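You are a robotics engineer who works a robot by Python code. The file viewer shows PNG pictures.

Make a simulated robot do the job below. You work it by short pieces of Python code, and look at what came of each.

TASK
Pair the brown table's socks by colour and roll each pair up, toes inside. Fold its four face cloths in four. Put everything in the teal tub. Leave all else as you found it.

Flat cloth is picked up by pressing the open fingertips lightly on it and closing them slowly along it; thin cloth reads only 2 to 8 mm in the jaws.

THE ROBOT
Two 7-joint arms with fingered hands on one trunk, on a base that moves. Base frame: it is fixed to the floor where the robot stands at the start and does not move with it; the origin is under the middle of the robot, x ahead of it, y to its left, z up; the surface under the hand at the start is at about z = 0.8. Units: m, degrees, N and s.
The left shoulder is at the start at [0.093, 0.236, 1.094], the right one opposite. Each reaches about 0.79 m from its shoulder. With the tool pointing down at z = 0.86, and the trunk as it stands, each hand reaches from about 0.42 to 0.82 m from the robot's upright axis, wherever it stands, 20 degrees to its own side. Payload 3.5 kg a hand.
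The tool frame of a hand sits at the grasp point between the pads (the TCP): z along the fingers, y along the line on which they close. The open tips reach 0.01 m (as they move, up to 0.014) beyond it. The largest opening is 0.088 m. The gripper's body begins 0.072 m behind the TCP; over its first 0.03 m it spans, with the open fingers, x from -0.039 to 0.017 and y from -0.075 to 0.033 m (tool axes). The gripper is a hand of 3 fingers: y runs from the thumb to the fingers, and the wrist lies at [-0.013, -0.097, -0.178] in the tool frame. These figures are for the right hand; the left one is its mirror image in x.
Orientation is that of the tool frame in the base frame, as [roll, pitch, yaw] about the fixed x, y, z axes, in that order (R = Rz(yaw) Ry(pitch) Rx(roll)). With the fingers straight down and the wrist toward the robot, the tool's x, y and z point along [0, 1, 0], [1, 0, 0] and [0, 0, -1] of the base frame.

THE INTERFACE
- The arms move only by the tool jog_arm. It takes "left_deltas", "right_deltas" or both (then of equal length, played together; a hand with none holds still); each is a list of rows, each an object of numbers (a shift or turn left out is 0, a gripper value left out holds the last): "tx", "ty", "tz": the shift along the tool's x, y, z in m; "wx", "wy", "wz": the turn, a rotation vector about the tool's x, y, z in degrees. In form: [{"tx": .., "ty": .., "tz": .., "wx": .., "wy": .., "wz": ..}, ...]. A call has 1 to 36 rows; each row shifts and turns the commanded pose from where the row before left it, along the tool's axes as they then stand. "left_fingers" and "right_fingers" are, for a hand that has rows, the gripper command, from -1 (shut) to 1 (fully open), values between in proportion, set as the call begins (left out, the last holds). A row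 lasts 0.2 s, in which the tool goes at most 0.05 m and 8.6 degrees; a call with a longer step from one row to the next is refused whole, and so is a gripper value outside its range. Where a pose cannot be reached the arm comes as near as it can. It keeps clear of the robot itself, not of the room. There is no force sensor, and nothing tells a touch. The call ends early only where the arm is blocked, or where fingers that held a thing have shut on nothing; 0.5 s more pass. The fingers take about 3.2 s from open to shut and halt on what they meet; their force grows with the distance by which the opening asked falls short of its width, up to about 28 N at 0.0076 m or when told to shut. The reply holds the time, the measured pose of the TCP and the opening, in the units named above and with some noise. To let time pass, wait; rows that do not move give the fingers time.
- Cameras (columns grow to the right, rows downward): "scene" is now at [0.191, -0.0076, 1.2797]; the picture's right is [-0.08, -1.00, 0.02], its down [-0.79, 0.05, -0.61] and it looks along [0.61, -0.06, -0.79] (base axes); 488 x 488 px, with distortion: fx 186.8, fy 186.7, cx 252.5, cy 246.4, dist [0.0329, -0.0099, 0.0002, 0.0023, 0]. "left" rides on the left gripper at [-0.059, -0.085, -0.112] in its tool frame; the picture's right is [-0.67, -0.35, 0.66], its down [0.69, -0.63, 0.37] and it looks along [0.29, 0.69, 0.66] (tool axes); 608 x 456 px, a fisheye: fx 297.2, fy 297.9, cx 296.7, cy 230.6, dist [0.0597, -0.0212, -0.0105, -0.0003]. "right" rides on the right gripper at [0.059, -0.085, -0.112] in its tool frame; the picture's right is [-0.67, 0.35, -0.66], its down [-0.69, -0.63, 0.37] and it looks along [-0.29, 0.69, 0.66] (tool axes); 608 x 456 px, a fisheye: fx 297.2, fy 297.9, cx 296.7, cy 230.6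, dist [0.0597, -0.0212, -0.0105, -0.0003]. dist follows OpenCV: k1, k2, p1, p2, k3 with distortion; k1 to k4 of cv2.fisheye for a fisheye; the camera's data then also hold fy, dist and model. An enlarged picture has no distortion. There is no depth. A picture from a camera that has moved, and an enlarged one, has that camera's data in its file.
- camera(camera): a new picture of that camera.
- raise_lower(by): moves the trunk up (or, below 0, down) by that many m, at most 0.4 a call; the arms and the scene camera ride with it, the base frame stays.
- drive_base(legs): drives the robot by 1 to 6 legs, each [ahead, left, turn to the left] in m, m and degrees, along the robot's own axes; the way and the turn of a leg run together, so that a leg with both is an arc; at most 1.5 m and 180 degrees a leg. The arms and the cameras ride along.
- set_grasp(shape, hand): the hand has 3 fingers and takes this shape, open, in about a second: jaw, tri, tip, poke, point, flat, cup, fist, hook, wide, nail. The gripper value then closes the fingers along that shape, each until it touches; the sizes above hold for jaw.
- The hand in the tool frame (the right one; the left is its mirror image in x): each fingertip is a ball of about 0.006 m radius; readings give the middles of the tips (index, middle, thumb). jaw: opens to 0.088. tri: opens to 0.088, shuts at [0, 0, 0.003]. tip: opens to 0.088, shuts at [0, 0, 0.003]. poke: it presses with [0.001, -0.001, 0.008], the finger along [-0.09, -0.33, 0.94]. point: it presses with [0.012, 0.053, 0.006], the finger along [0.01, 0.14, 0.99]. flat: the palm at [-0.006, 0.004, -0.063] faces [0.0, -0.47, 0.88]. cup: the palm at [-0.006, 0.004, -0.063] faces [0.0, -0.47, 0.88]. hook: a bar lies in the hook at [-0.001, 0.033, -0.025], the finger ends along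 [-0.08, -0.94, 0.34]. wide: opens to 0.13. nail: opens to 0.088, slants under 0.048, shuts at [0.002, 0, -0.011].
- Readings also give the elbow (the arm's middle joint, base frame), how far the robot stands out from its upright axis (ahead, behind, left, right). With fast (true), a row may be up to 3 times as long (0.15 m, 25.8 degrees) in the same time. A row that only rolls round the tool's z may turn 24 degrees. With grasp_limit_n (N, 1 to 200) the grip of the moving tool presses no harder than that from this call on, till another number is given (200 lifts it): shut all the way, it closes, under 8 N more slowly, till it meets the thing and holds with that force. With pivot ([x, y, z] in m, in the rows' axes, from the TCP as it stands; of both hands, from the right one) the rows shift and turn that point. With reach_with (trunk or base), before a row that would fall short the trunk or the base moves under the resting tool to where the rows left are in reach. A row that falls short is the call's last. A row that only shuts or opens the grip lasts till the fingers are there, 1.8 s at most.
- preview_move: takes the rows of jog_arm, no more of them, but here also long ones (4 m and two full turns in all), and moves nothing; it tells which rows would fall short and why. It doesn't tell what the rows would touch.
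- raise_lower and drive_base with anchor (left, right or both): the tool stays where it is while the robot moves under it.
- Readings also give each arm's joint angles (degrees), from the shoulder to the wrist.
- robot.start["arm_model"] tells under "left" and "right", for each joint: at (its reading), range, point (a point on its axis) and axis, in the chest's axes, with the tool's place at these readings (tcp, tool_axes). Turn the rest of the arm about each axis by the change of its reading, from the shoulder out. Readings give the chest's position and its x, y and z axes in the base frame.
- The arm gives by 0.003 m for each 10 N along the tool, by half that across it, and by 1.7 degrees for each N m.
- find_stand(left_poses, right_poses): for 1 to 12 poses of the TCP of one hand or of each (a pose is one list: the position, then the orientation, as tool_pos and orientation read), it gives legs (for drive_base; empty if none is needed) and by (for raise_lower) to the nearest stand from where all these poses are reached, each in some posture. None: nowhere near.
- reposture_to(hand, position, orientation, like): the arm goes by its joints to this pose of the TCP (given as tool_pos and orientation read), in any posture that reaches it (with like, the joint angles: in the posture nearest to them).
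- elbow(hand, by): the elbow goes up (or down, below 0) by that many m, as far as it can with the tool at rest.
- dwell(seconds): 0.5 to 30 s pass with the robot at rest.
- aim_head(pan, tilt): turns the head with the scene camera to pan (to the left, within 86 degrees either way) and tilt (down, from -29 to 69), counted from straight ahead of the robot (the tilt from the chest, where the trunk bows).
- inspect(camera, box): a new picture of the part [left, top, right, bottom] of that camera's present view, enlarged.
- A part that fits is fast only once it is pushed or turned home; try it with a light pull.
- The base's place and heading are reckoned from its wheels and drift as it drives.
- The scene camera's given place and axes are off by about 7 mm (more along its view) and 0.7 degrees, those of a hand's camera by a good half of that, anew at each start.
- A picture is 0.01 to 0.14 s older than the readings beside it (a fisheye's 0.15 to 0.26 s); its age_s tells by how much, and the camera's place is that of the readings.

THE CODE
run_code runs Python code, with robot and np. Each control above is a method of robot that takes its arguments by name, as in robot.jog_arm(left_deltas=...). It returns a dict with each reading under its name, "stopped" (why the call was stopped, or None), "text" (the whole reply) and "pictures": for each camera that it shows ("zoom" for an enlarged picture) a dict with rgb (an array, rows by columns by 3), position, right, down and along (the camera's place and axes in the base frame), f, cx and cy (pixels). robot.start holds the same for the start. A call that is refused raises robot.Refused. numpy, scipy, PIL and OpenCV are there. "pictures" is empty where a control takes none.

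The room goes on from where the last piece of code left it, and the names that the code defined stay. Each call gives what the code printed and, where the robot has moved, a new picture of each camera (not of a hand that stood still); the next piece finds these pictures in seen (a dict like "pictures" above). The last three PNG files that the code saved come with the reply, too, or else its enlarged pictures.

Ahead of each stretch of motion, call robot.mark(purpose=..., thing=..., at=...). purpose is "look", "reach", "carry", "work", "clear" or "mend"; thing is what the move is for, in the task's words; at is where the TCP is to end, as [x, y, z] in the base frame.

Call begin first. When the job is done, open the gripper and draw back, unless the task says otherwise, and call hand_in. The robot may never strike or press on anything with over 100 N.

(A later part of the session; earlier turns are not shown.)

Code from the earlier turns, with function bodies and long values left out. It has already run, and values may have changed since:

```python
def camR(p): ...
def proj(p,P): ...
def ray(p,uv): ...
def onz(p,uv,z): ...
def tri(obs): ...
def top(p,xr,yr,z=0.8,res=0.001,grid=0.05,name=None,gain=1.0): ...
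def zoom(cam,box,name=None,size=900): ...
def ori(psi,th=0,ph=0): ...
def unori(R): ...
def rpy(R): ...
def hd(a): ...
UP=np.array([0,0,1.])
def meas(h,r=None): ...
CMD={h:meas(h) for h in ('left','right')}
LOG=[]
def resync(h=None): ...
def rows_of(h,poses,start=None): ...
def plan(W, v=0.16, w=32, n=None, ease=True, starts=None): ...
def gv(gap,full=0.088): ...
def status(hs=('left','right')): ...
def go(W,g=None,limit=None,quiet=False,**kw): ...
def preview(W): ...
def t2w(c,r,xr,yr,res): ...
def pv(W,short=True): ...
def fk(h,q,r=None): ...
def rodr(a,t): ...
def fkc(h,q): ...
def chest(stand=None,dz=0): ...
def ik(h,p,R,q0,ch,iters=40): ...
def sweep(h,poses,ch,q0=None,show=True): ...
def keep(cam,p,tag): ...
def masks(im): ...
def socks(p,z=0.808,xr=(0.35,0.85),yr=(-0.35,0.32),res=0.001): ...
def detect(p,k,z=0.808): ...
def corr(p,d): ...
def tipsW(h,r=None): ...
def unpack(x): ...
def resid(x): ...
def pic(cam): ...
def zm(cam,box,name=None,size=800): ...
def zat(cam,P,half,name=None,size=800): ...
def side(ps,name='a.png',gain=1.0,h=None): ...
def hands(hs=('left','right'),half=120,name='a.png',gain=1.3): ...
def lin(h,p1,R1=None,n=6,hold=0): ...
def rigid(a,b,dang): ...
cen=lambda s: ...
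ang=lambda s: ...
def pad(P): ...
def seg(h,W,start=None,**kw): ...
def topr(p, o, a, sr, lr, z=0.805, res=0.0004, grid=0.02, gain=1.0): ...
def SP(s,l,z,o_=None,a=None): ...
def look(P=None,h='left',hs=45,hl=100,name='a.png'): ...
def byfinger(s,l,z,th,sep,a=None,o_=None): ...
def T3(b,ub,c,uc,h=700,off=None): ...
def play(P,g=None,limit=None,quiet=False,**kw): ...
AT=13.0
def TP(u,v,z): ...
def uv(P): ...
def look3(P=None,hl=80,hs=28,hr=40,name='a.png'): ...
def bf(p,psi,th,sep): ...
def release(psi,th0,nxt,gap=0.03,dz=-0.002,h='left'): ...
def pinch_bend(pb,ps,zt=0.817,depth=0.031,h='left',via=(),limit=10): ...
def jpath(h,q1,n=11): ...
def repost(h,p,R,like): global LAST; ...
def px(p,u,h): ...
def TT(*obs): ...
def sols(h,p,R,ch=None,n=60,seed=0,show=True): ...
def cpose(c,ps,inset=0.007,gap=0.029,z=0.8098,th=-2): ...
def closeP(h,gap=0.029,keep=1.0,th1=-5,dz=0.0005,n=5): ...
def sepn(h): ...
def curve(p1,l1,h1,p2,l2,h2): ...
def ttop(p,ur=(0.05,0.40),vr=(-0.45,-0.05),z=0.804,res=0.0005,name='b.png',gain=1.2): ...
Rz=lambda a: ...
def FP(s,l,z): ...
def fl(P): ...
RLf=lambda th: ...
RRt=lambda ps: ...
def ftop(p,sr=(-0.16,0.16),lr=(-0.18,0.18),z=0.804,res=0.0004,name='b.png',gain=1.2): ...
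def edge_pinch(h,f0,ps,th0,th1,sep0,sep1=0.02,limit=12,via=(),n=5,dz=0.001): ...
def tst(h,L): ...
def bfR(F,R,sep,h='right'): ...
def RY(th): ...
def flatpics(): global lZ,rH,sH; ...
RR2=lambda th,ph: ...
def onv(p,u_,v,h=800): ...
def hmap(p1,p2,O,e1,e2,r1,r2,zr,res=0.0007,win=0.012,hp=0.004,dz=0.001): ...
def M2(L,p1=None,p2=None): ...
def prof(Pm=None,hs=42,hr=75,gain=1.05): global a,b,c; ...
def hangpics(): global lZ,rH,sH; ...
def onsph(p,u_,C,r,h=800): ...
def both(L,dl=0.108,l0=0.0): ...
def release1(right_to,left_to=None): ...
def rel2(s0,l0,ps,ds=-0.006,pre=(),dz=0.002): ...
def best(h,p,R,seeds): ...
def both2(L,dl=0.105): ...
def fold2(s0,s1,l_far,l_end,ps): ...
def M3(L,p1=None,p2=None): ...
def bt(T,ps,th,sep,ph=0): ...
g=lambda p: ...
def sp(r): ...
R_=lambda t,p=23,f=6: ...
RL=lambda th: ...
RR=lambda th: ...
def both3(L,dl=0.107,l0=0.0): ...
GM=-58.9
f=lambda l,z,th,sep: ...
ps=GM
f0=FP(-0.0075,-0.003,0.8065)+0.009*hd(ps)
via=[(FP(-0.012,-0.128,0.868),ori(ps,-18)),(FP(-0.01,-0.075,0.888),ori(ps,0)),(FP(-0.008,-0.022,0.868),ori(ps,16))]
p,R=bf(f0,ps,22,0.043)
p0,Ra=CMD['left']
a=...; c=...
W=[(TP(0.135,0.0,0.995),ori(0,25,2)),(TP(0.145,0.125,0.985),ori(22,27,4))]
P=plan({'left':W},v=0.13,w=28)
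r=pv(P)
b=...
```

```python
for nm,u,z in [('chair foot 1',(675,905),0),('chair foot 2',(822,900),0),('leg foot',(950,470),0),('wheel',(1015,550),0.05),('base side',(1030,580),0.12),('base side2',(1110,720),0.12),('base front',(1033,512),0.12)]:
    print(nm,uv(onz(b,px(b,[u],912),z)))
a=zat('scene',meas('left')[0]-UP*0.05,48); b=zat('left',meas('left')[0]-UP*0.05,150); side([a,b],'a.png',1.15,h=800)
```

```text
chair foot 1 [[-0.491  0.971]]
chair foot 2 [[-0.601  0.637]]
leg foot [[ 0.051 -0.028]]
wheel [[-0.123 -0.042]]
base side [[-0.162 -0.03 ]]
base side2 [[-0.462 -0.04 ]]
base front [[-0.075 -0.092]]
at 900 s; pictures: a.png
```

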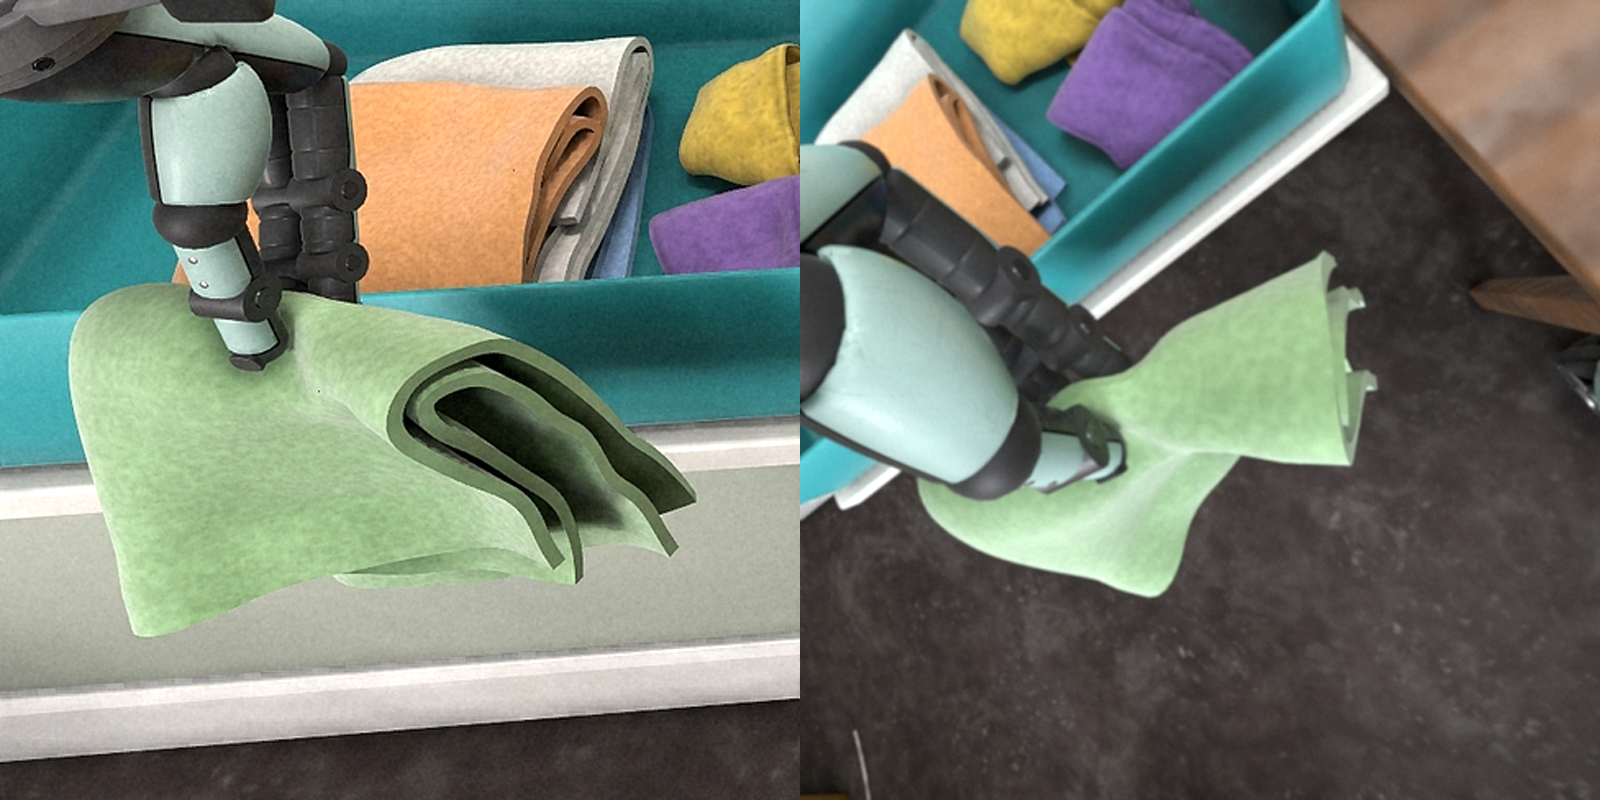

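```python
s_before=pic('scene')
LAST=robot.drive_base(legs=[[0,0.23,0]]); LOG.append(LAST); resync(); print(LAST['stopped'],LAST['robot x, y, heading'],sepn('left'),uv(meas('left')[0]),meas('left')[0][2])
```

```text
None [0.0452, 0.1949, 13.2] (array([19. , 18.3]), 0.0) [[0.141 0.363]] 0.9843
at 902 s; pictures: scene, right, left
```

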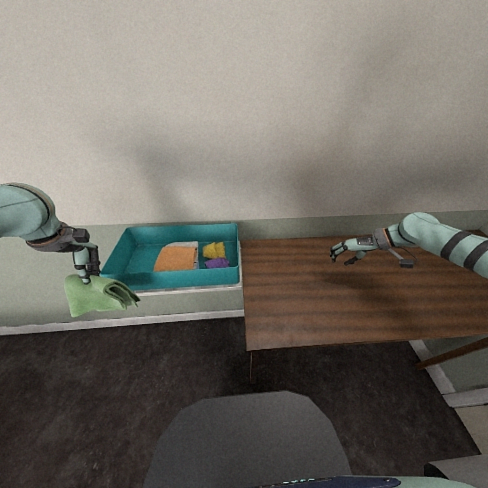

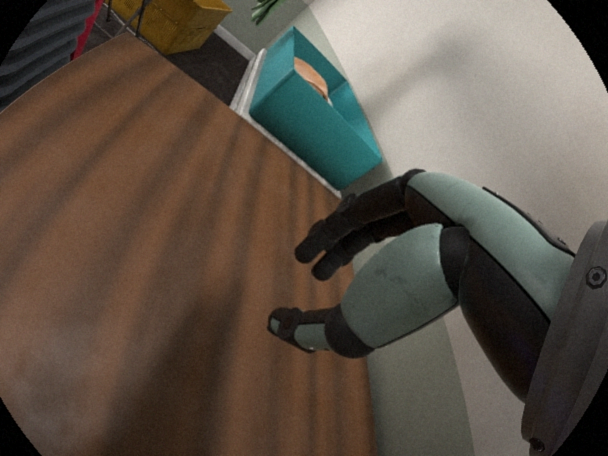

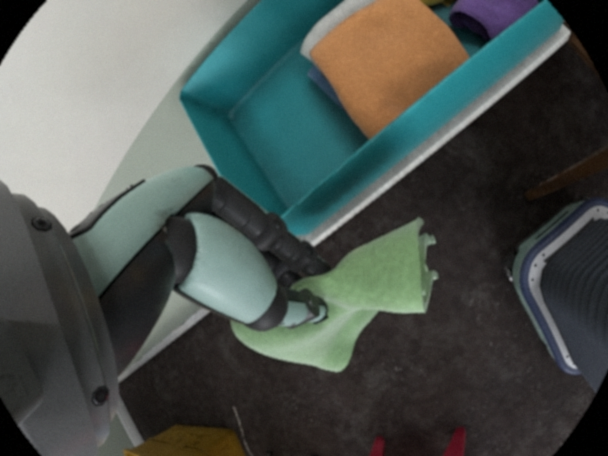

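```python
a=zat('scene',TP(0.27,0.25,0.9),85); b=pic('left'); side([a],'a.png',1.15,h=900); side([g(b)],'b.png',1.0,h=912)
```

```text
at 903 s; pictures: a.png, b.png
```

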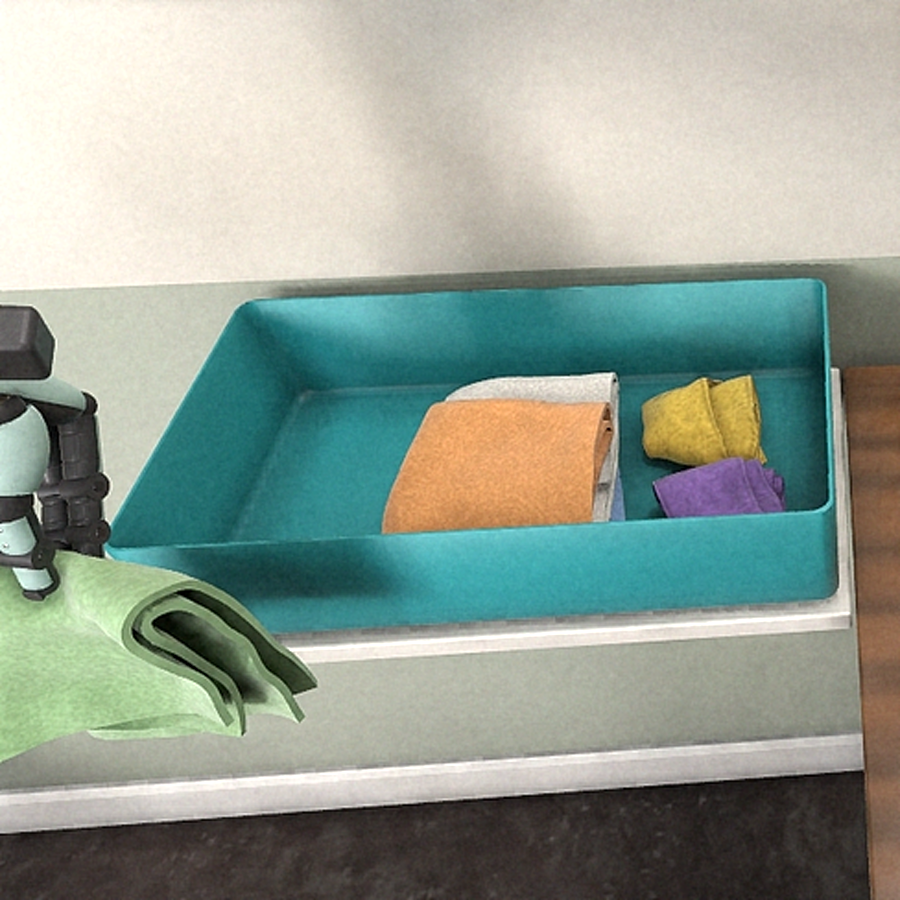

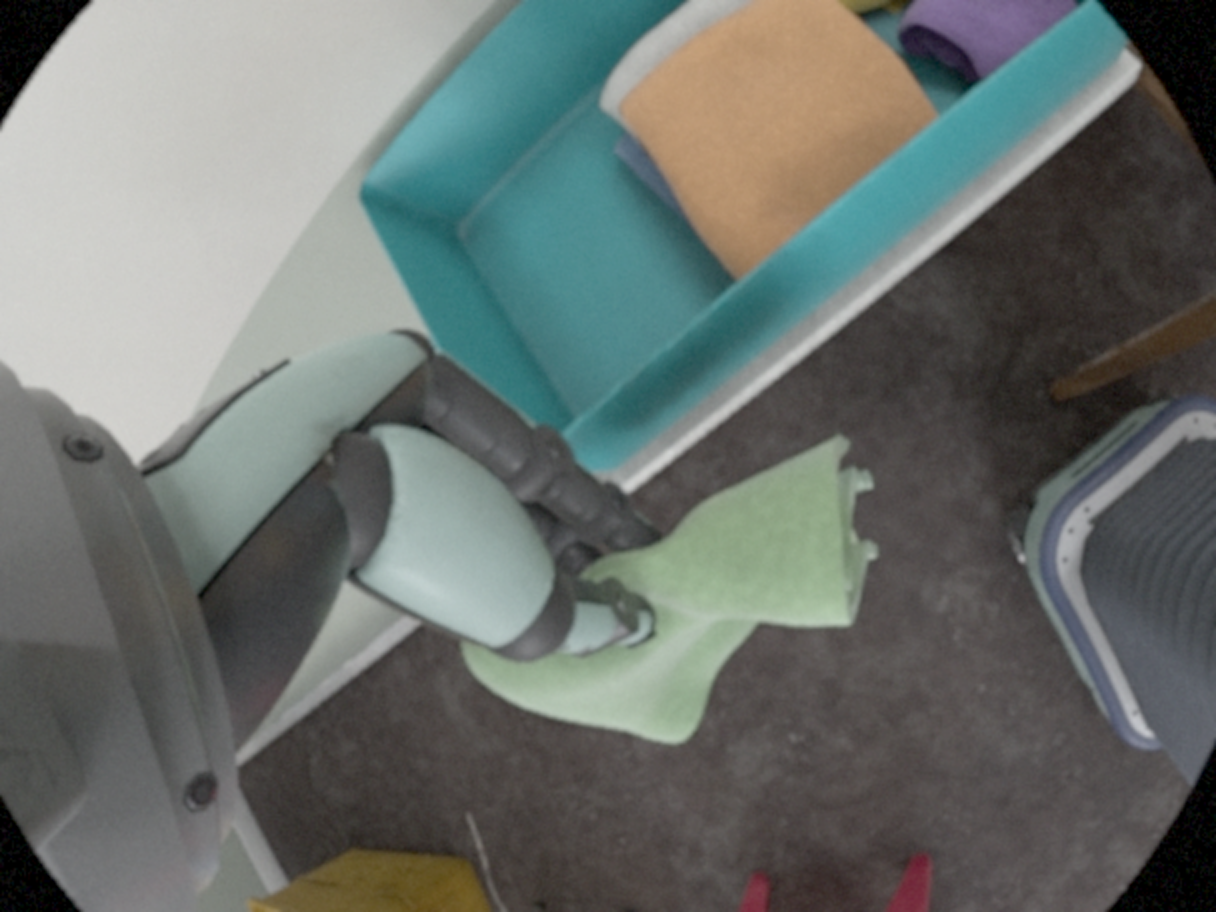

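```python
def T2(nm,u1,u2):
    X,e=TT((a,u1,900),(b,u2,912)); print(nm,uv(X),X[2].round(3),round(e,4))
T2('rim far-left',(245,301),(362,188)); T2('rim near-left',(106,548),(565,434)); T2('floor far-left',(305,394),(463,228)); T2('orange centre',(430,406),(620,108)); T2('rim near-right',(831,508),(1090,2))
for nm,u,z in [('blue far-left',(615,150),0.82),('blue mid',(675,212),0.82),('orange near-left',(738,280),0.85),('floor left near',(570,405),0.812),('white centre',(601,100),0.855)]: print(nm,uv(onz(b,px(b,[u],912),z)))
print('rim right',uv(onz(a,px(a,[(822,280),(831,508)],900),0.904)))
a2=zat('scene',meas('left')[0]-UP*0.05,48); b2=zat('left',meas('left')[0]-UP*0.05,150); side([a2,b2],'a.png',1.15,h=800)
M2([('c4',(695,497),(562,300)),('c3',(673,550),(575,384)),('spine side',(490,342),(525,255)),('centre',(78,315),(120,490)),('tube end top',(140,635),(360,596))],a2,b2)
```

```text
rim far-left [[0.424 0.424]] 0.901 0.0022
rim near-left [[0.185 0.379]] 0.946 0.0087
floor far-left [[0.412 0.415]] 0.817 0.001
orange centre [[0.337 0.284]] 0.875 0.0003
rim near-right [[0.247 0.016]] 0.838 0.0108
blue far-left [[0.363 0.302]]
blue mid [[0.301 0.3  ]]
orange near-left [[0.232 0.298]]
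floor left near [[0.256 0.421]]
white centre [[0.369 0.287]]
rim right [[0.42  0.013]
 [0.209 0.012]]
c4 [[0.128 0.3  ]] 0.876 0.0083
c3 [[0.105 0.307]] 0.878 0.0154
spine side [[0.131 0.304]] 0.982 0.004
centre [[0.142 0.424]] 0.987 0.0006
tube end top [[0.075 0.414]] 0.92 0.0006
at 903 s; pictures: a.png
```

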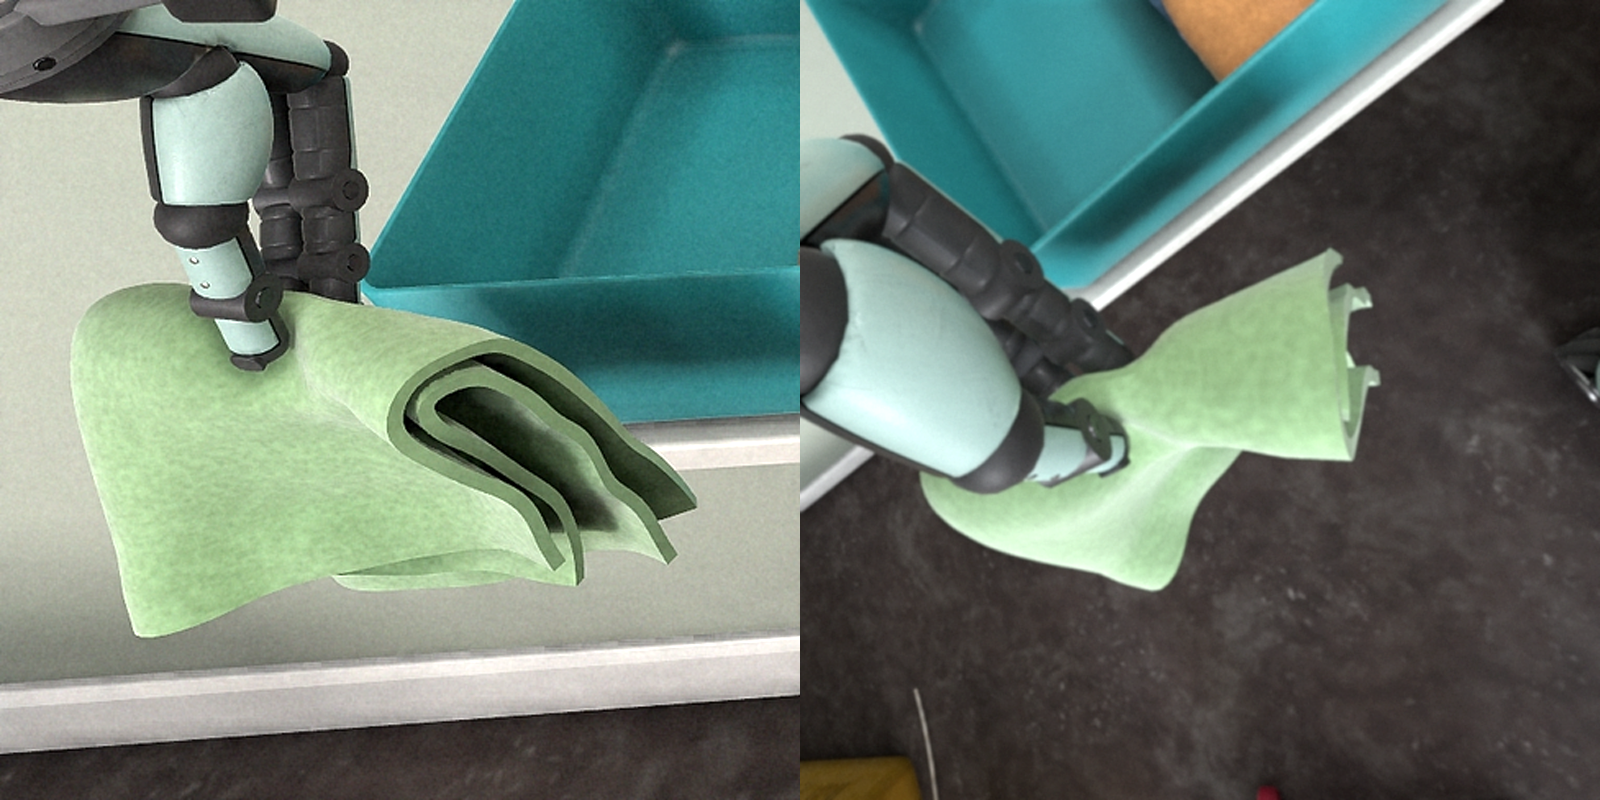

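```python
R_=lambda t,f=3:ori(25,t,f)
W=[(TP(0.17,0.356,0.964),R_(28)),(TP(0.225,0.355,0.944),R_(30)),(TP(0.275,0.355,0.914),R_(29)),(TP(0.305,0.356,0.882),R_(26)),(TP(0.334,0.356,0.855),R_(19,2)),(TP(0.351,0.356,0.841),R_(13,1))]
P=plan({'left':W},v=[0.08,0.08,0.075,0.06,0.055,0.05],w=20); r=pv(P); print(r[:300],len(P['left']))
for q,e,pts in sweep('left',W,chest(),show=False): print(e.round(3),q.round(0),uv(pts[5]),pts[5][2].round(3))
if r.startswith('every'):
    robot.mark(purpose='carry',thing='green face cloth',at=[float(x) for x in W[-1][0]])
    play(P); print(sepn('left'))
    b=zat('left',TP(0.30,0.34,0.83),170); a=zat('scene',TP(0.31,0.33,0.85),42); side([a,b],'a.png',1.2,h=800)
```

```text
every row is in reach 21
0.0 [ 72.  83. -70. 103. 112. -91.  76.] [[0.168 0.359]] 1.167
0.0 [ 72.  71. -68.  85. 113. -95.  69.] [[0.229 0.359]] 1.147
0.0 [ 70.  59. -63.  68. 107. -95.  62.] [[0.276 0.359]] 1.117
0.0 [ 68.  52. -59.  57.  98. -90.  55.] [[0.296 0.358]] 1.085
0.0 [ 65.  47. -56.  51.  88. -79.  50.] [[0.3   0.355]] 1.055
0.0 [ 63.  46. -54.  51.  80. -71.  49.] [[0.296 0.354]] 1.036
left pos [0.5887 0.6808 0.8419] ypr [24.7 13.   1.2] err mm [ 0.8 -2.   0.9] deg 0.4 gap 0.0 tips [[-0.0049, 0.0011, 0.0031], [0.0098, 0.0046, 0.0067], [0.0055, -0.0132, 0.0033]] elb [0.255, 0.654, 1.114] q [68, 50, -68, 54, 88, -65, 52]
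t 907.8 stopped None
wall 26 s
(array([17.7, 18.6]), 0.0)
at 908 s; pictures: scene, left, a.png
```

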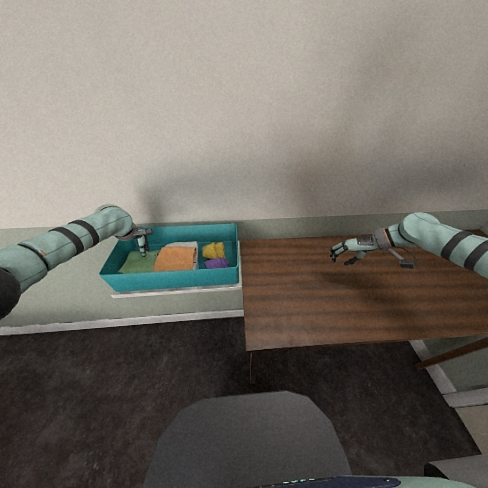

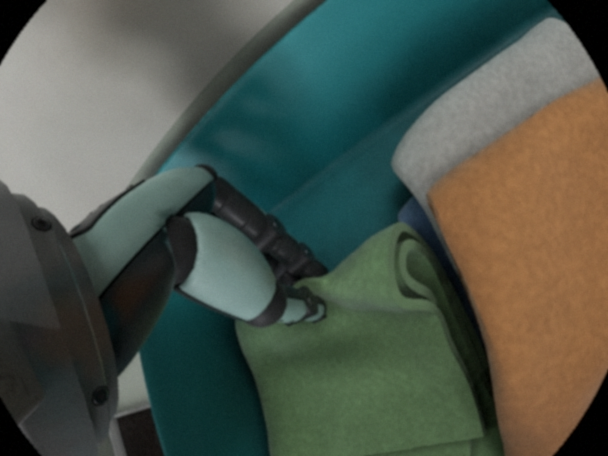

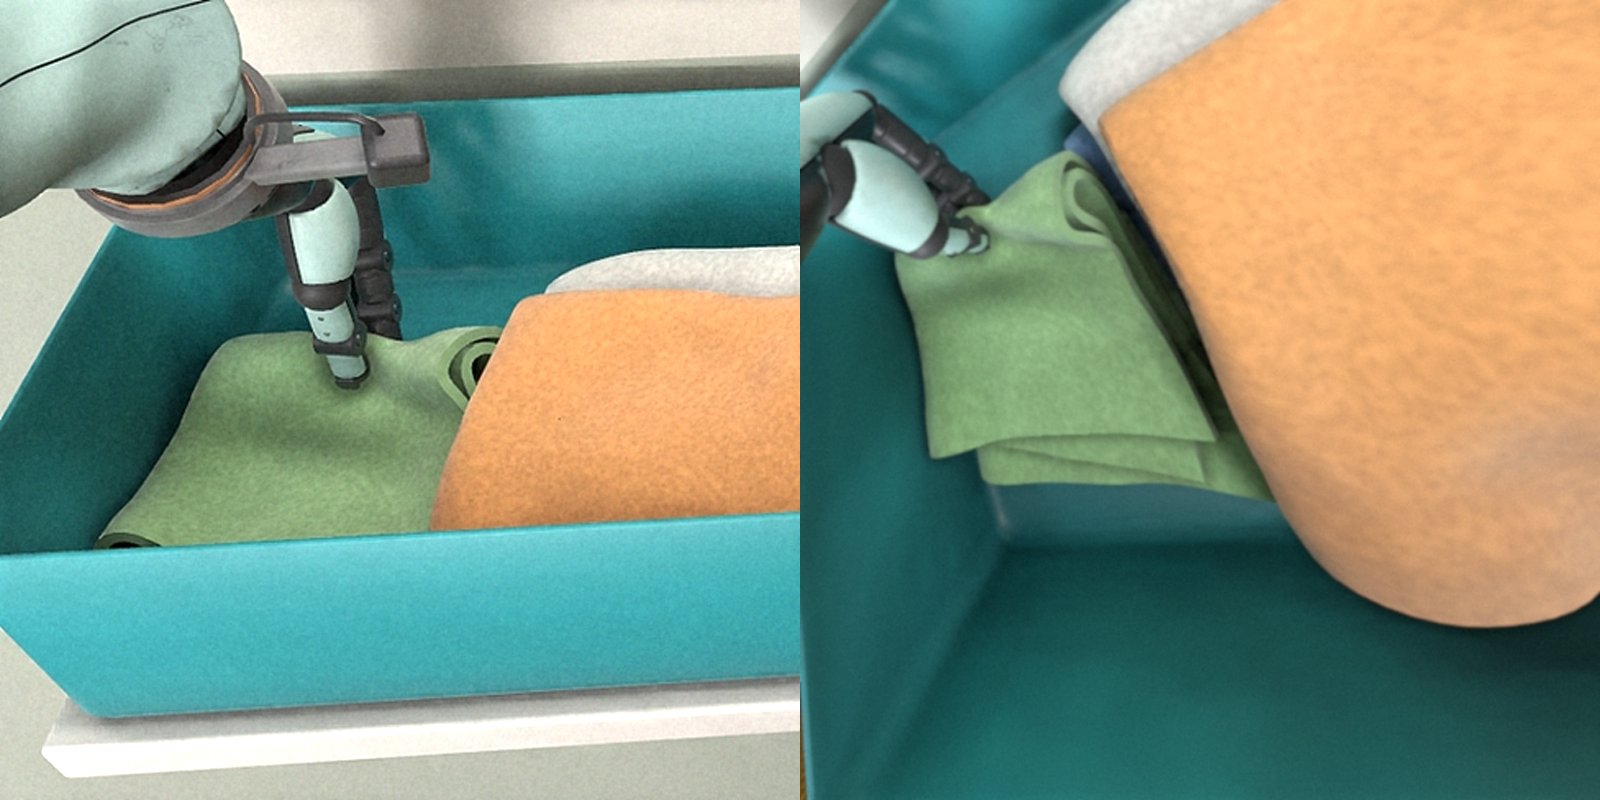

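```python
robot.mark(purpose='clear',thing='green face cloth',at=[float(x) for x in TP(0.25,0.30,1.02)])
play({'left':lin('left',TP(0.351,0.356,0.841),ori(25,6,1),n=6,hold=1)},g={'left':gv(0.044)})
print(uv(tipsW('left')),tipsW('left')[:,2])
b=zat('left',TP(0.31,0.34,0.83),170); a=zat('scene',TP(0.31,0.33,0.85),36); side([a,b],'a.png',1.2,h=800)
```

```text
left pos [0.5886 0.6816 0.8411] ypr [24.9  6.   1.1] err mm [ 0.7 -1.2  0.1] deg 0.1 gap 0.0443 tips [[-0.0048, 0.0281, 0.0032], [0.0091, 0.0281, 0.0029], [0.0, -0.0294, 0.0029]] elb [0.236, 0.67, 1.114] q [66, 54, -69, 63, 77, -58, 60]
t 909.4 stopped None
wall 7 s
[[0.379 0.356]
 [0.377 0.369]
 [0.322 0.349]] [0.83488926 0.83545441 0.84128899]
at 909 s; pictures: scene, left, a.png
```

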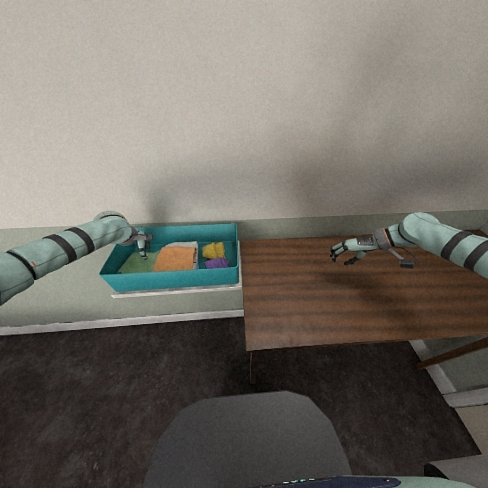

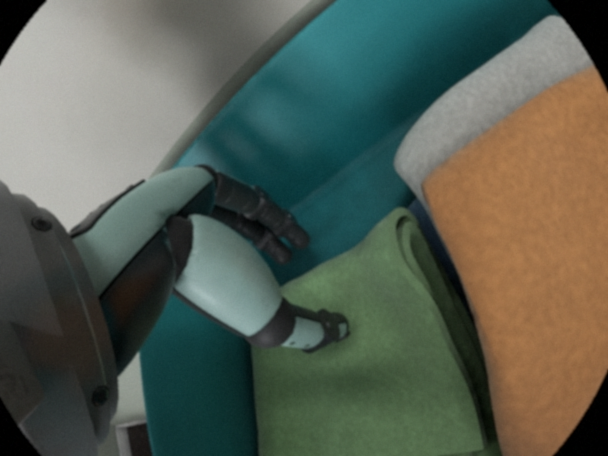

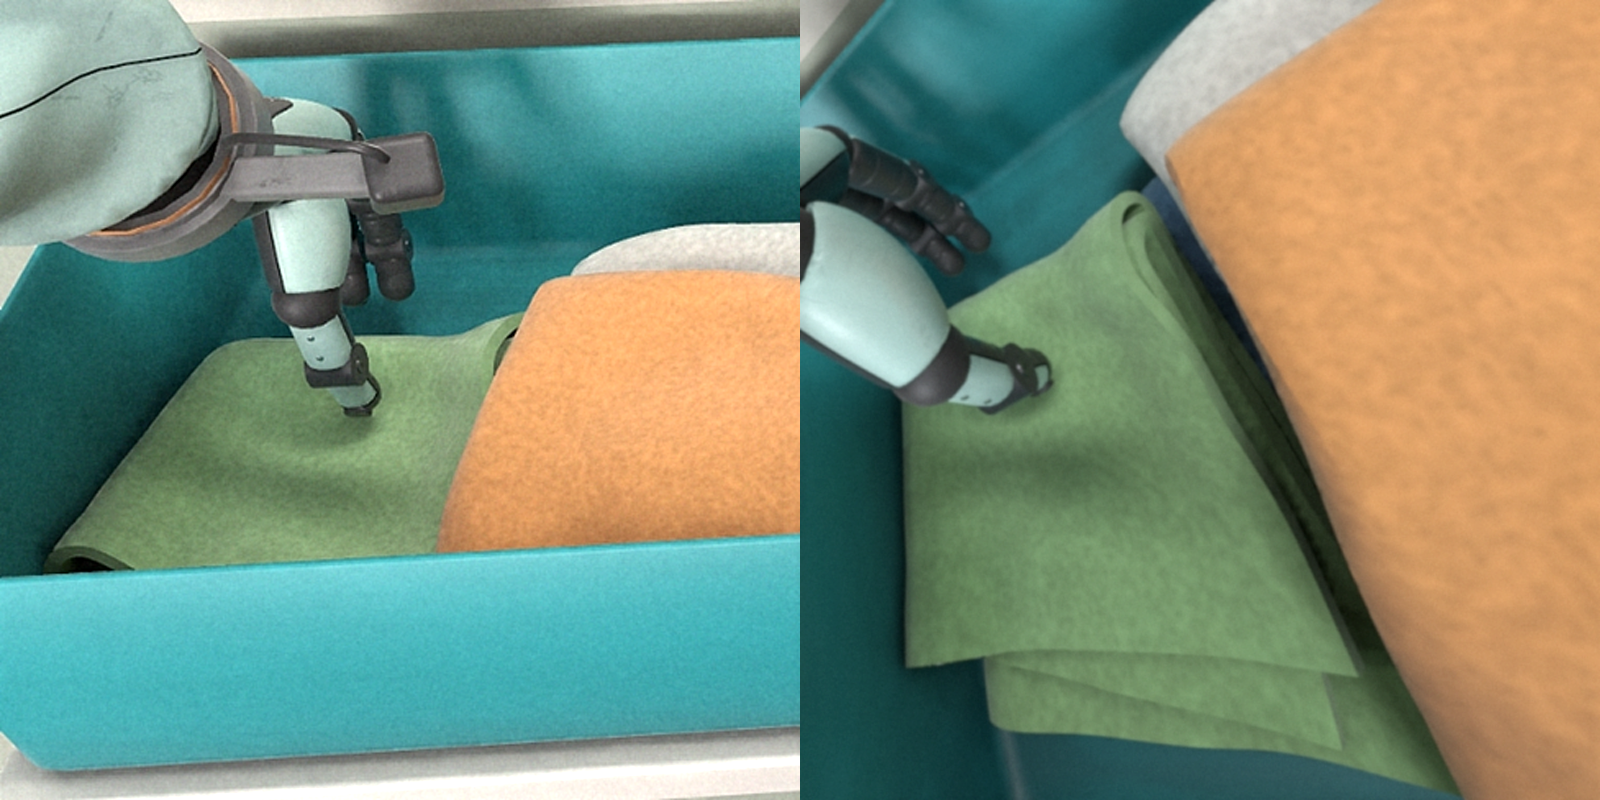

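```python
b_low=b
W=[(TP(0.349,0.356,0.885),ori(25,6,1)),(TP(0.325,0.36,0.975),ori(24,10,0))]
P=plan({'left':W},v=[0.08,0.12],w=20); r=pv(P); print(r[:100])
if r.startswith('every'):
    play(P)
    b=zat('left',TP(0.29,0.30,0.84),120); a=zat('scene',TP(0.31,0.25,0.85),62); side([a],'a.png',1.2,h=900); side([g(b)],'b.png',1.0,h=900)
```

```text
every row is in reach
left pos [0.562  0.6791 0.9757] ypr [23.8  9.8  0.1] err mm [ 0.3 -1.8  0.7] deg 0.3 gap 0.0443 tips [[-0.0048, 0.0281, 0.0032], [0.0091, 0.0281, 0.0029], [0.0, -0.0294, 0.0029]] elb [0.209, 0.699, 1.186] q [75, 67, -67, 78, 95, -77, 63]
t 911.7 stopped None
wall 2 s
at 912 s; pictures: scene, left, a.png, b.png
```

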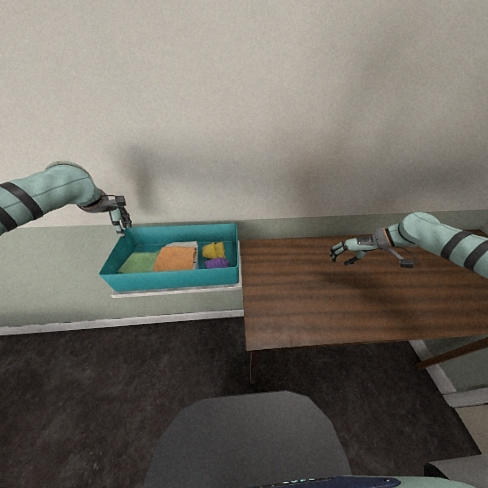

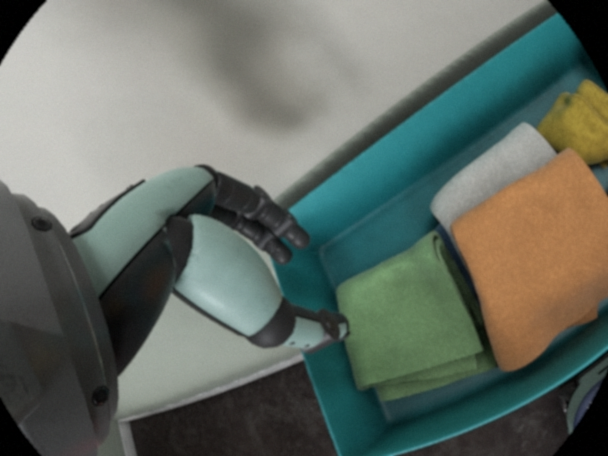

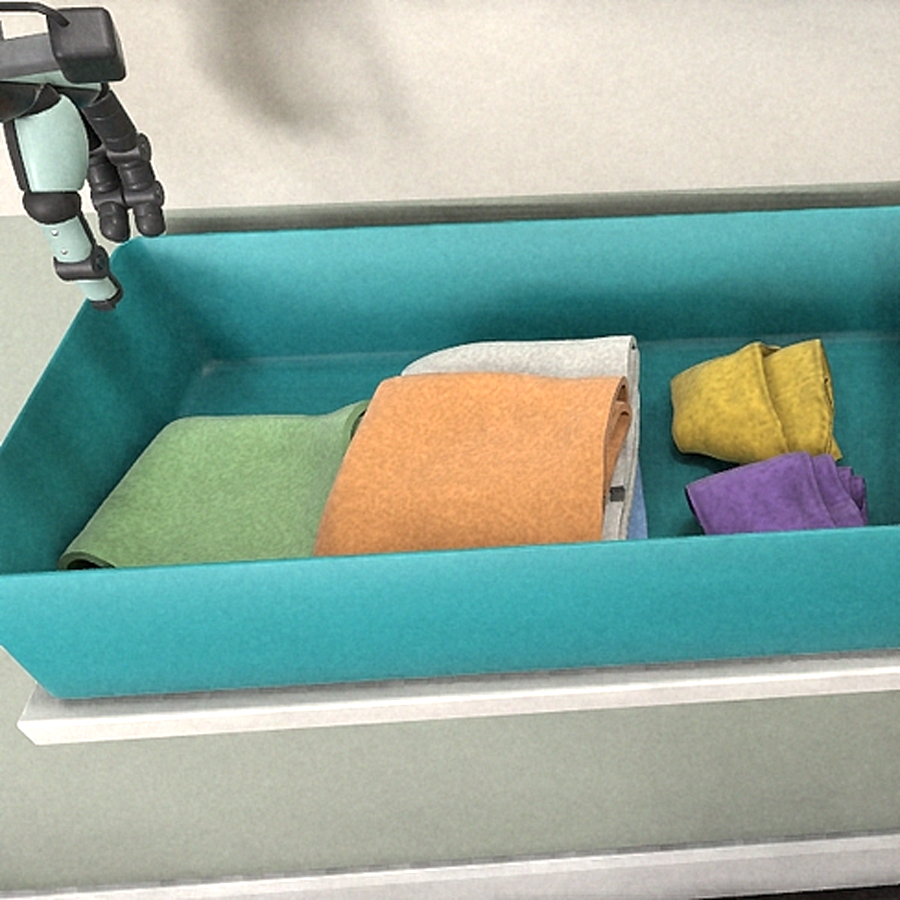

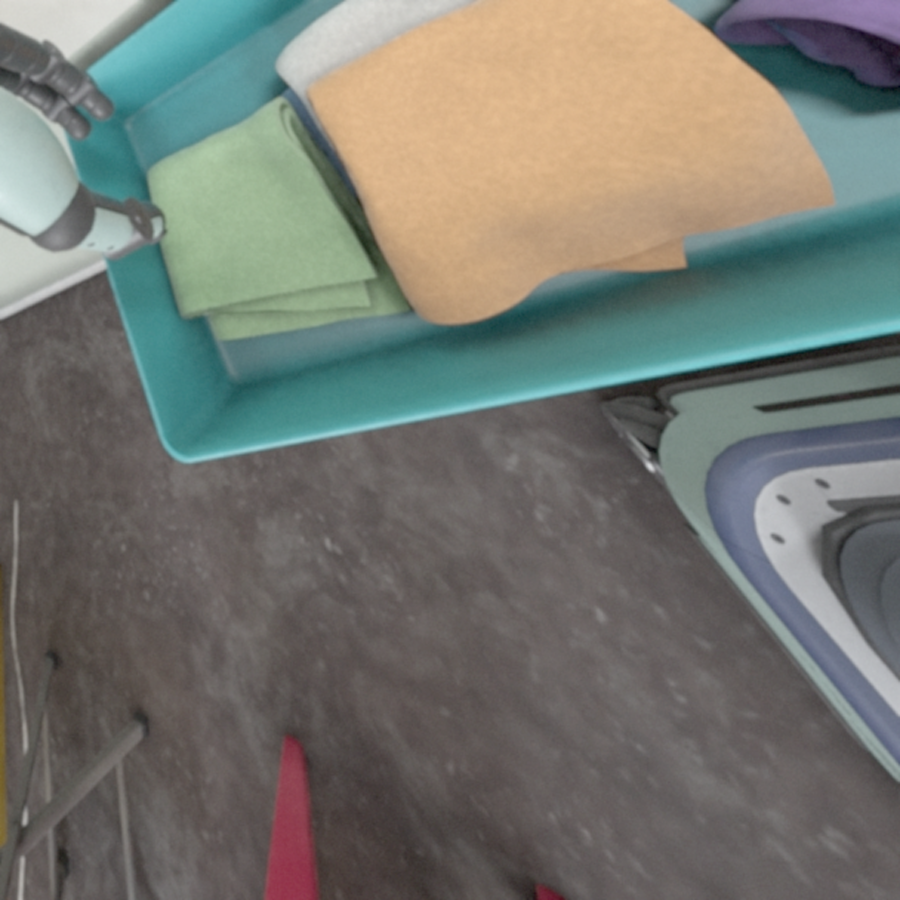

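```python
for nm,u1,u2 in [('c1',(558,677),(376,279)),('c2',(541,749),(371,306)),('top tube end',(107,666),(182,317)),('bottom tube end',(192,724),(218,339)),('spine side',(335,193),(282,98))]:
    X,e=TT((b_low,u1,800),(b,u2,900)); print(nm,uv(X),X[2].round(3),round(e,4))
print('bottom edge at orange',uv(onz(b,px(b,[(410,312)],900),0.818)),uv(onz(b_low,px(b_low,[(655,792)],800),0.818)))
for nm,u in [('o c1',(833,204)),('o c2',(686,267)),('o tube',(445,324))]:
    print(nm,[(z,uv(onz(b,px(b,[u],900),z)).tolist()[0]) for z in (0.815,0.83,0.845)])
b3=zat('left',TP(0.26,0.32,0.83),55); side([g(b3)],'a.png',1.0,h=800)
```

```text
c1 [[0.245 0.312]] 0.823 0.0001
c2 [[0.234 0.323]] 0.819 0.0003
top tube end [[0.261 0.426]] 0.839 0.0002
bottom tube end [[0.241 0.418]] 0.817 0.0007
spine side [[0.356 0.297]] 0.839 0.0001
bottom edge at orange [[0.226 0.307]] [[0.227 0.308]]
o c1 [(0.815, [0.219, 0.159]), (0.83, [0.222, 0.166]), (0.845, [0.225, 0.173])]
o c2 [(0.815, [0.213, 0.207]), (0.83, [0.216, 0.211]), (0.845, [0.219, 0.215])]
o tube [(0.815, [0.216, 0.297]), (0.83, [0.219, 0.296]), (0.845, [0.222, 0.296])]
at 912 s; pictures: a.png
```

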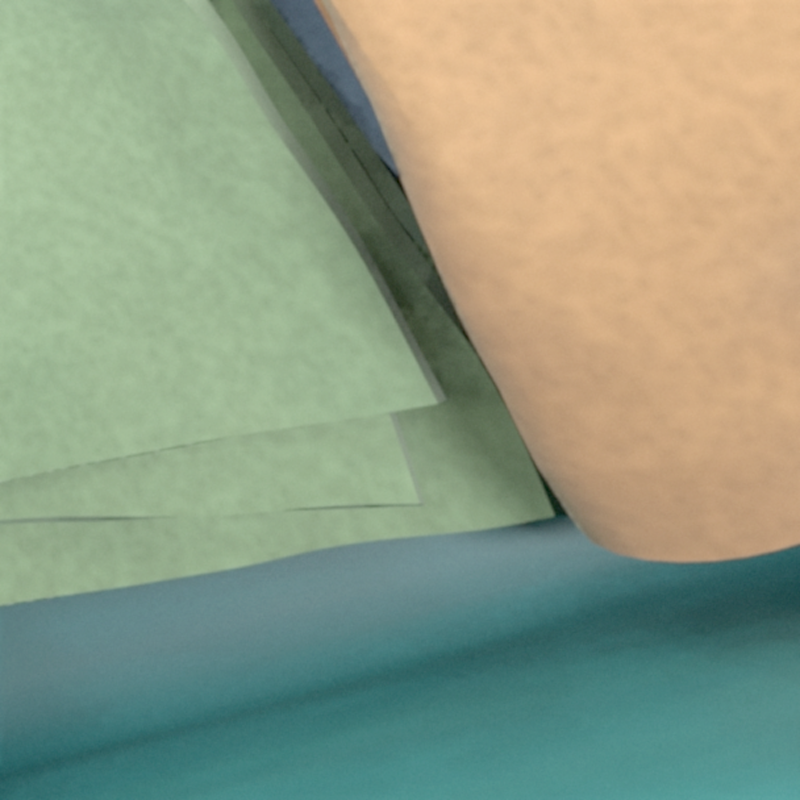

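```python
W=[(TP(0.322,0.28,0.965),ori(17,17)),(TP(0.333,0.222,0.925),ori(13,22))]
P=plan({'left':W},v=[0.11,0.09],w=20); r=pv(P); print(r[:100])
for q,e,pts in sweep('left',W+[(TP(0.333,0.222,0.876),ori(13,22)),(TP(0.325,0.222,0.876),ori(13,31))],chest(),show=False): print(e.round(3),q.round(0),uv(pts[5]),pts[5][2].round(3))
if r.startswith('every'):
    robot.mark(purpose='mend',thing='orange face cloth',at=[float(x) for x in TP(0.333,0.222,0.876)])
    play(P,g={'left':gv(0.031)})
    b=zat('left',TP(0.33,0.21,0.87),130); a=zat('scene',TP(0.33,0.22,0.875),30); side([a,b],'a.png',1.15,h=800)
```

```text
every row is in reach
0.0 [ 78.  56. -65.  72. 100. -87.  63.] [[0.281 0.29 ]] 1.163
0.0 [ 77.  43. -63.  60.  99. -90.  59.] [[0.31  0.235]] 1.126
0.0 [ 72.  39. -60.  56.  93. -85.  55.] [[0.31  0.235]] 1.077
0.0 [ 74.  32. -56.  42.  98. -96.  51.] [[0.334 0.235]] 1.078
left pos [0.6004 0.5461 0.9259] ypr [13.3 21.8  0.3] err mm [-0.1 -2.1  0.9] deg 0.4 gap 0.0313 tips [[-0.0054, 0.0211, 0.0041], [0.009, 0.022, 0.0021], [-0.0009, -0.0224, 0.0017]] elb [0.293, 0.622, 1.156] q [80, 45, -69, 62, 102, -86, 60]
t 914.6 stopped None
wall 2 s
at 915 s; pictures: scene, left, a.png
```

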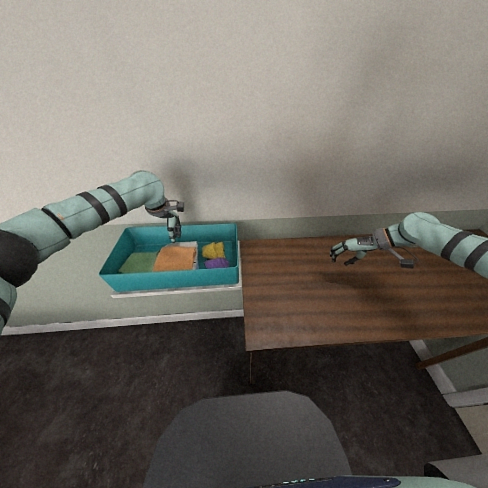

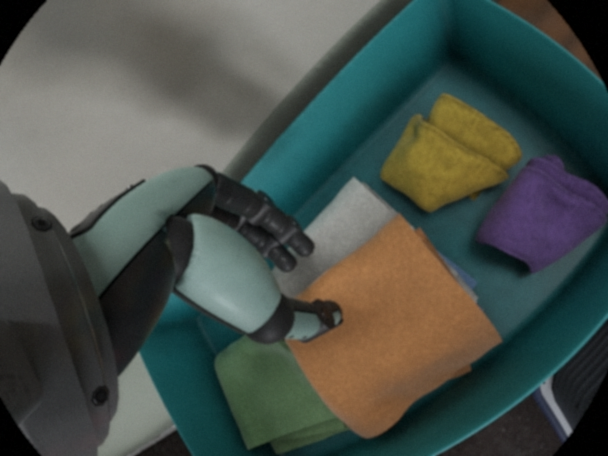

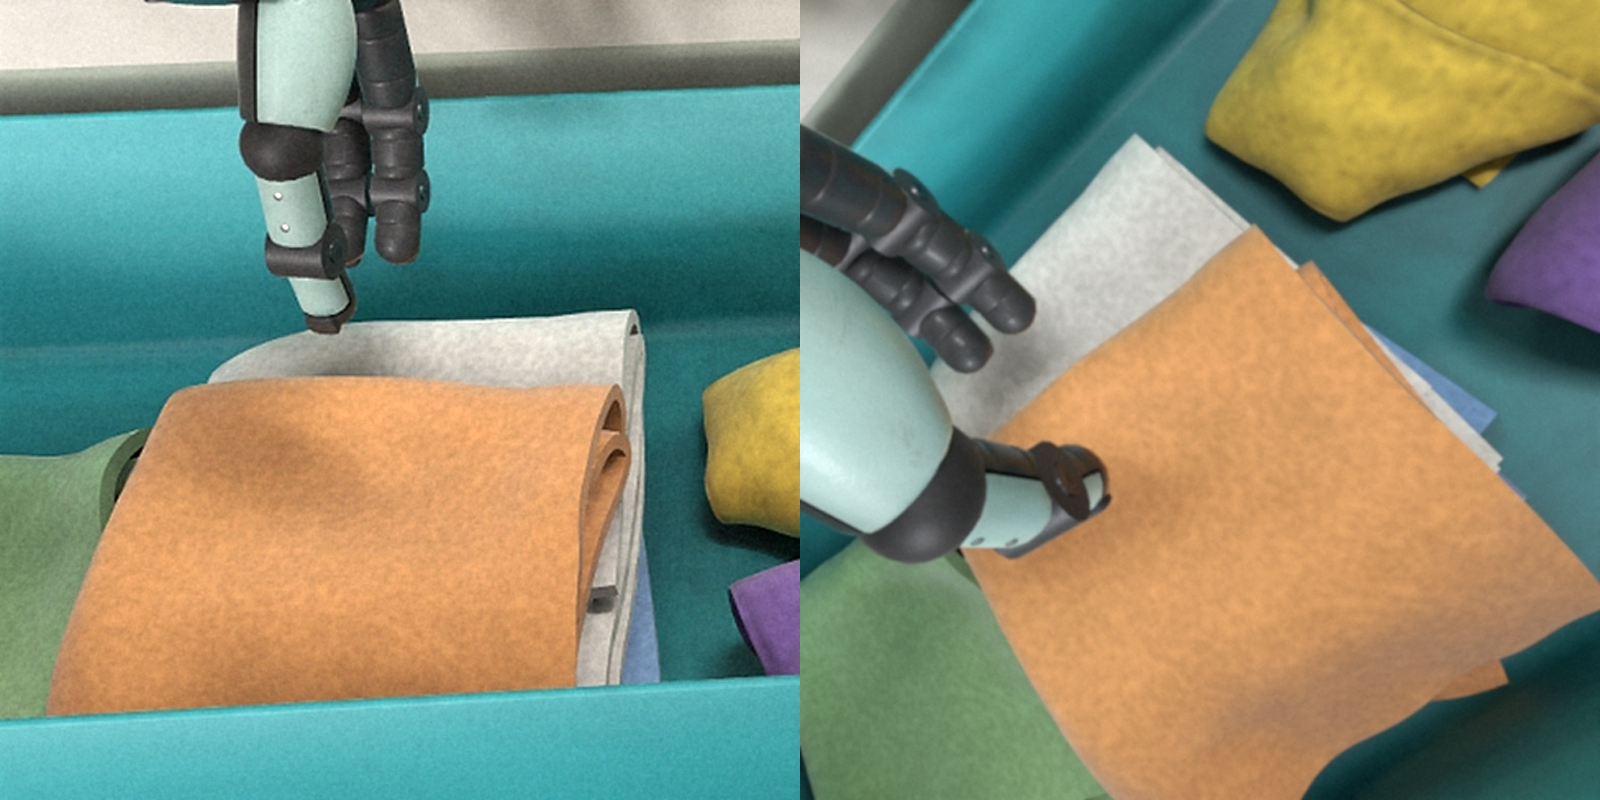

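```python
M2([('spine side',(615,386),(453,227)),('inner loop',(620,432),(510,263)),('white spine side',(633,312),(335,135))])
us,vs,Z,Cf=hmap(a,b,TP(0,0,0),hd(AT),hd(AT+90),(0.27,0.39),(0.17,0.26),(0.835,0.895))
for v in (0.19,0.205,0.22,0.235):
    j=np.argmin(abs(vs-v)); print(v,[(round(u,3),Z[np.argmin(abs(us-u)),j].round(3),Cf[np.argmin(abs(us-u)),j].round(2)) for u in np.arange(0.28,0.385,0.01)])
for z in (0.86,0.868,0.876): print(z,uv(onz(b,px(b,[(380,297),(320,337),(260,378),(200,428)],800),z)).tolist(),uv(onz(a,px(a,[(480,385),(400,378),(320,377)],800),z)).tolist())
```

```text
spine side [[0.338 0.166]] 0.869 0.0003
inner loop [[0.322 0.163]] 0.868 0.0
white spine side [[0.389 0.171]] 0.848 0.0002
0.19 [(np.float64(0.28), np.float64(0.87), np.float32(0.65)), (np.float64(0.29), np.float64(0.874), np.float32(0.35)), (np.float64(0.3), np.float64(0.873), np.float32(0.46)), (np.float64(0.31), np.float64(0.874), np.float32(0.52)), (np.float64(0.32), np.float64(0.875), np.float32(0.54)), (np.float64(0.33), np.float64(0.875), np.float32(0.54)), (np.float64(0.34), np.float64(0.873), np.float32(0.41)), (np.float64(0.35), np.float64(0.847), np.float32(0.15)), (np.float64(0.36), np.float64(0.855), np.float32(0.61)), (np.float64(0.37), np.float64(0.855), np.float32(0.77)), (np.float64(0.38), np.float64(0.85), np.float32(0.87))]
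0.205 [(np.float64(0.28), np.float64(0.869), np.float32(0.81)), (np.float64(0.29), np.float64(0.869), np.float32(0.79)), (np.float64(0.3), np.float64(0.869), np.float32(0.7)), (np.float64(0.31), np.float64(0.871), np.float32(0.59)), (np.float64(0.32), np.float64(0.874), np.float32(0.53)), (np.float64(0.33), np.float64(0.875), np.float32(0.67)), (np.float64(0.34), np.float64(0.89), np.float32(0.32)), (np.float64(0.35), np.float64(0.836), np.float32(0.18)), (np.float64(0.36), np.float64(0.855), np.float32(0.49)), (np.float64(0.37), np.float64(0.855), np.float32(0.84)), (np.float64(0.38), np.float64(0.851), np.float32(0.88))]
0.22 [(np.float64(0.28), np.float64(0.869), np.float32(0.84)), (np.float64(0.29), np.float64(0.869), np.float32(0.85)), (np.float64(0.3), np.float64(0.868), np.float32(0.84)), (np.float64(0.31), np.float64(0.869), np.float32(0.79)), (np.float64(0.32), np.float64(0.871), np.float32(0.6)), (np.float64(0.33), np.float64(0.875), np.float32(0.55)), (np.float64(0.34), np.float64(0.88), np.float32(0.51)), (np.float64(0.35), np.float64(0.879), np.float32(0.54)), (np.float64(0.36), np.float64(0.868), np.float32(0.37)), (np.float64(0.37), np.float64(0.855), np.float32(0.56)), (np.float64(0.38), np.float64(0.852), np.float32(0.83))]
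0.235 [(np.float64(0.28), np.float64(0.869), np.float32(0.88)), (np.float64(0.29), np.float64(0.869), np.float32(0.87)), (np.float64(0.3), np.float64(0.869), np.float32(0.66)), (np.float64(0.31), np.float64(0.868), np.float32(0.23)), (np.float64(0.32), np.float64(0.868), np.float32(0.3)), (np.float64(0.33), np.float64(0.878), np.float32(0.45)), (np.float64(0.34), np.float64(0.894), np.float32(0.43)), (np.float64(0.35), np.float64(0.868), np.float32(0.63)), (np.float64(0.36), np.float64(0.875), np.float32(0.32)), (np.float64(0.37), np.float64(0.844), np.float32(0.27)), (np.float64(0.38), np.float64(0.879), np.float32(0.24))]
0.86 [[0.339, 0.193], [0.342, 0.213], [0.345, 0.235], [0.347, 0.261]] [[0.35, 0.207], [0.355, 0.23], [0.357, 0.252]]
0.868 [[0.338, 0.192], [0.34, 0.211], [0.343, 0.233], [0.344, 0.257]] [[0.343, 0.203], [0.347, 0.226], [0.349, 0.248]]
0.876 [[0.336, 0.191], [0.339, 0.21], [0.341, 0.23], [0.342, 0.253]] [[0.335, 0.2], [0.339, 0.222], [0.341, 0.244]]
at 915 s; pictures: none, as the robot has not moved
```

```python
ps=11
f0=TP(0.3525,0.227,0.8603)
p,R=bf(f0,ps,16,0.045)
go({'left':[(p+UP*0.018+0.002*hd(ps),R),(p,R)]},v=0.06,quiet=True); print(uv(tipsW('left')),tipsW('left')[:,2].round(4))
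Q=[bf(f0-0.019*u*hd(ps)+UP*0.0015*u,ps,16+12*u,0.045-0.018*u) for u in np.arange(1,7)/6]
play({'left':Q+[Q[-1]]},g={'left':-1},limit=9); print(sepn('left'),uv(tipsW('left')),tipsW('left')[:,2].round(4))
b=zat('left',TP(0.32,0.21,0.87),130); a=zat('scene',TP(0.33,0.22,0.875),30); side([a,b],'a.png',1.15,h=800)
```

```text
[[0.351 0.22 ]
 [0.353 0.235]
 [0.31  0.226]] [0.86   0.8617 0.8743]
left pos [0.5897 0.5497 0.8713] ypr [11.  28.   0.2] err mm [ 0.3 -2.1  0.5] deg 0.2 gap 0.0 tips [[-0.0059, 0.0024, 0.0034], [0.0105, 0.0039, 0.0037], [0.0016, -0.0164, 0.0039]] elb [0.302, 0.602, 1.129] q [77, 39, -70, 52, 105, -86, 51]
t 918.0 stopped None
wall 13 s
(array([20.2, 22.2]), 0.0) [[0.323 0.22 ]
 [0.325 0.236]
 [0.307 0.228]] [0.8672 0.8662 0.8756]
at 918 s; pictures: scene, left, a.png
```

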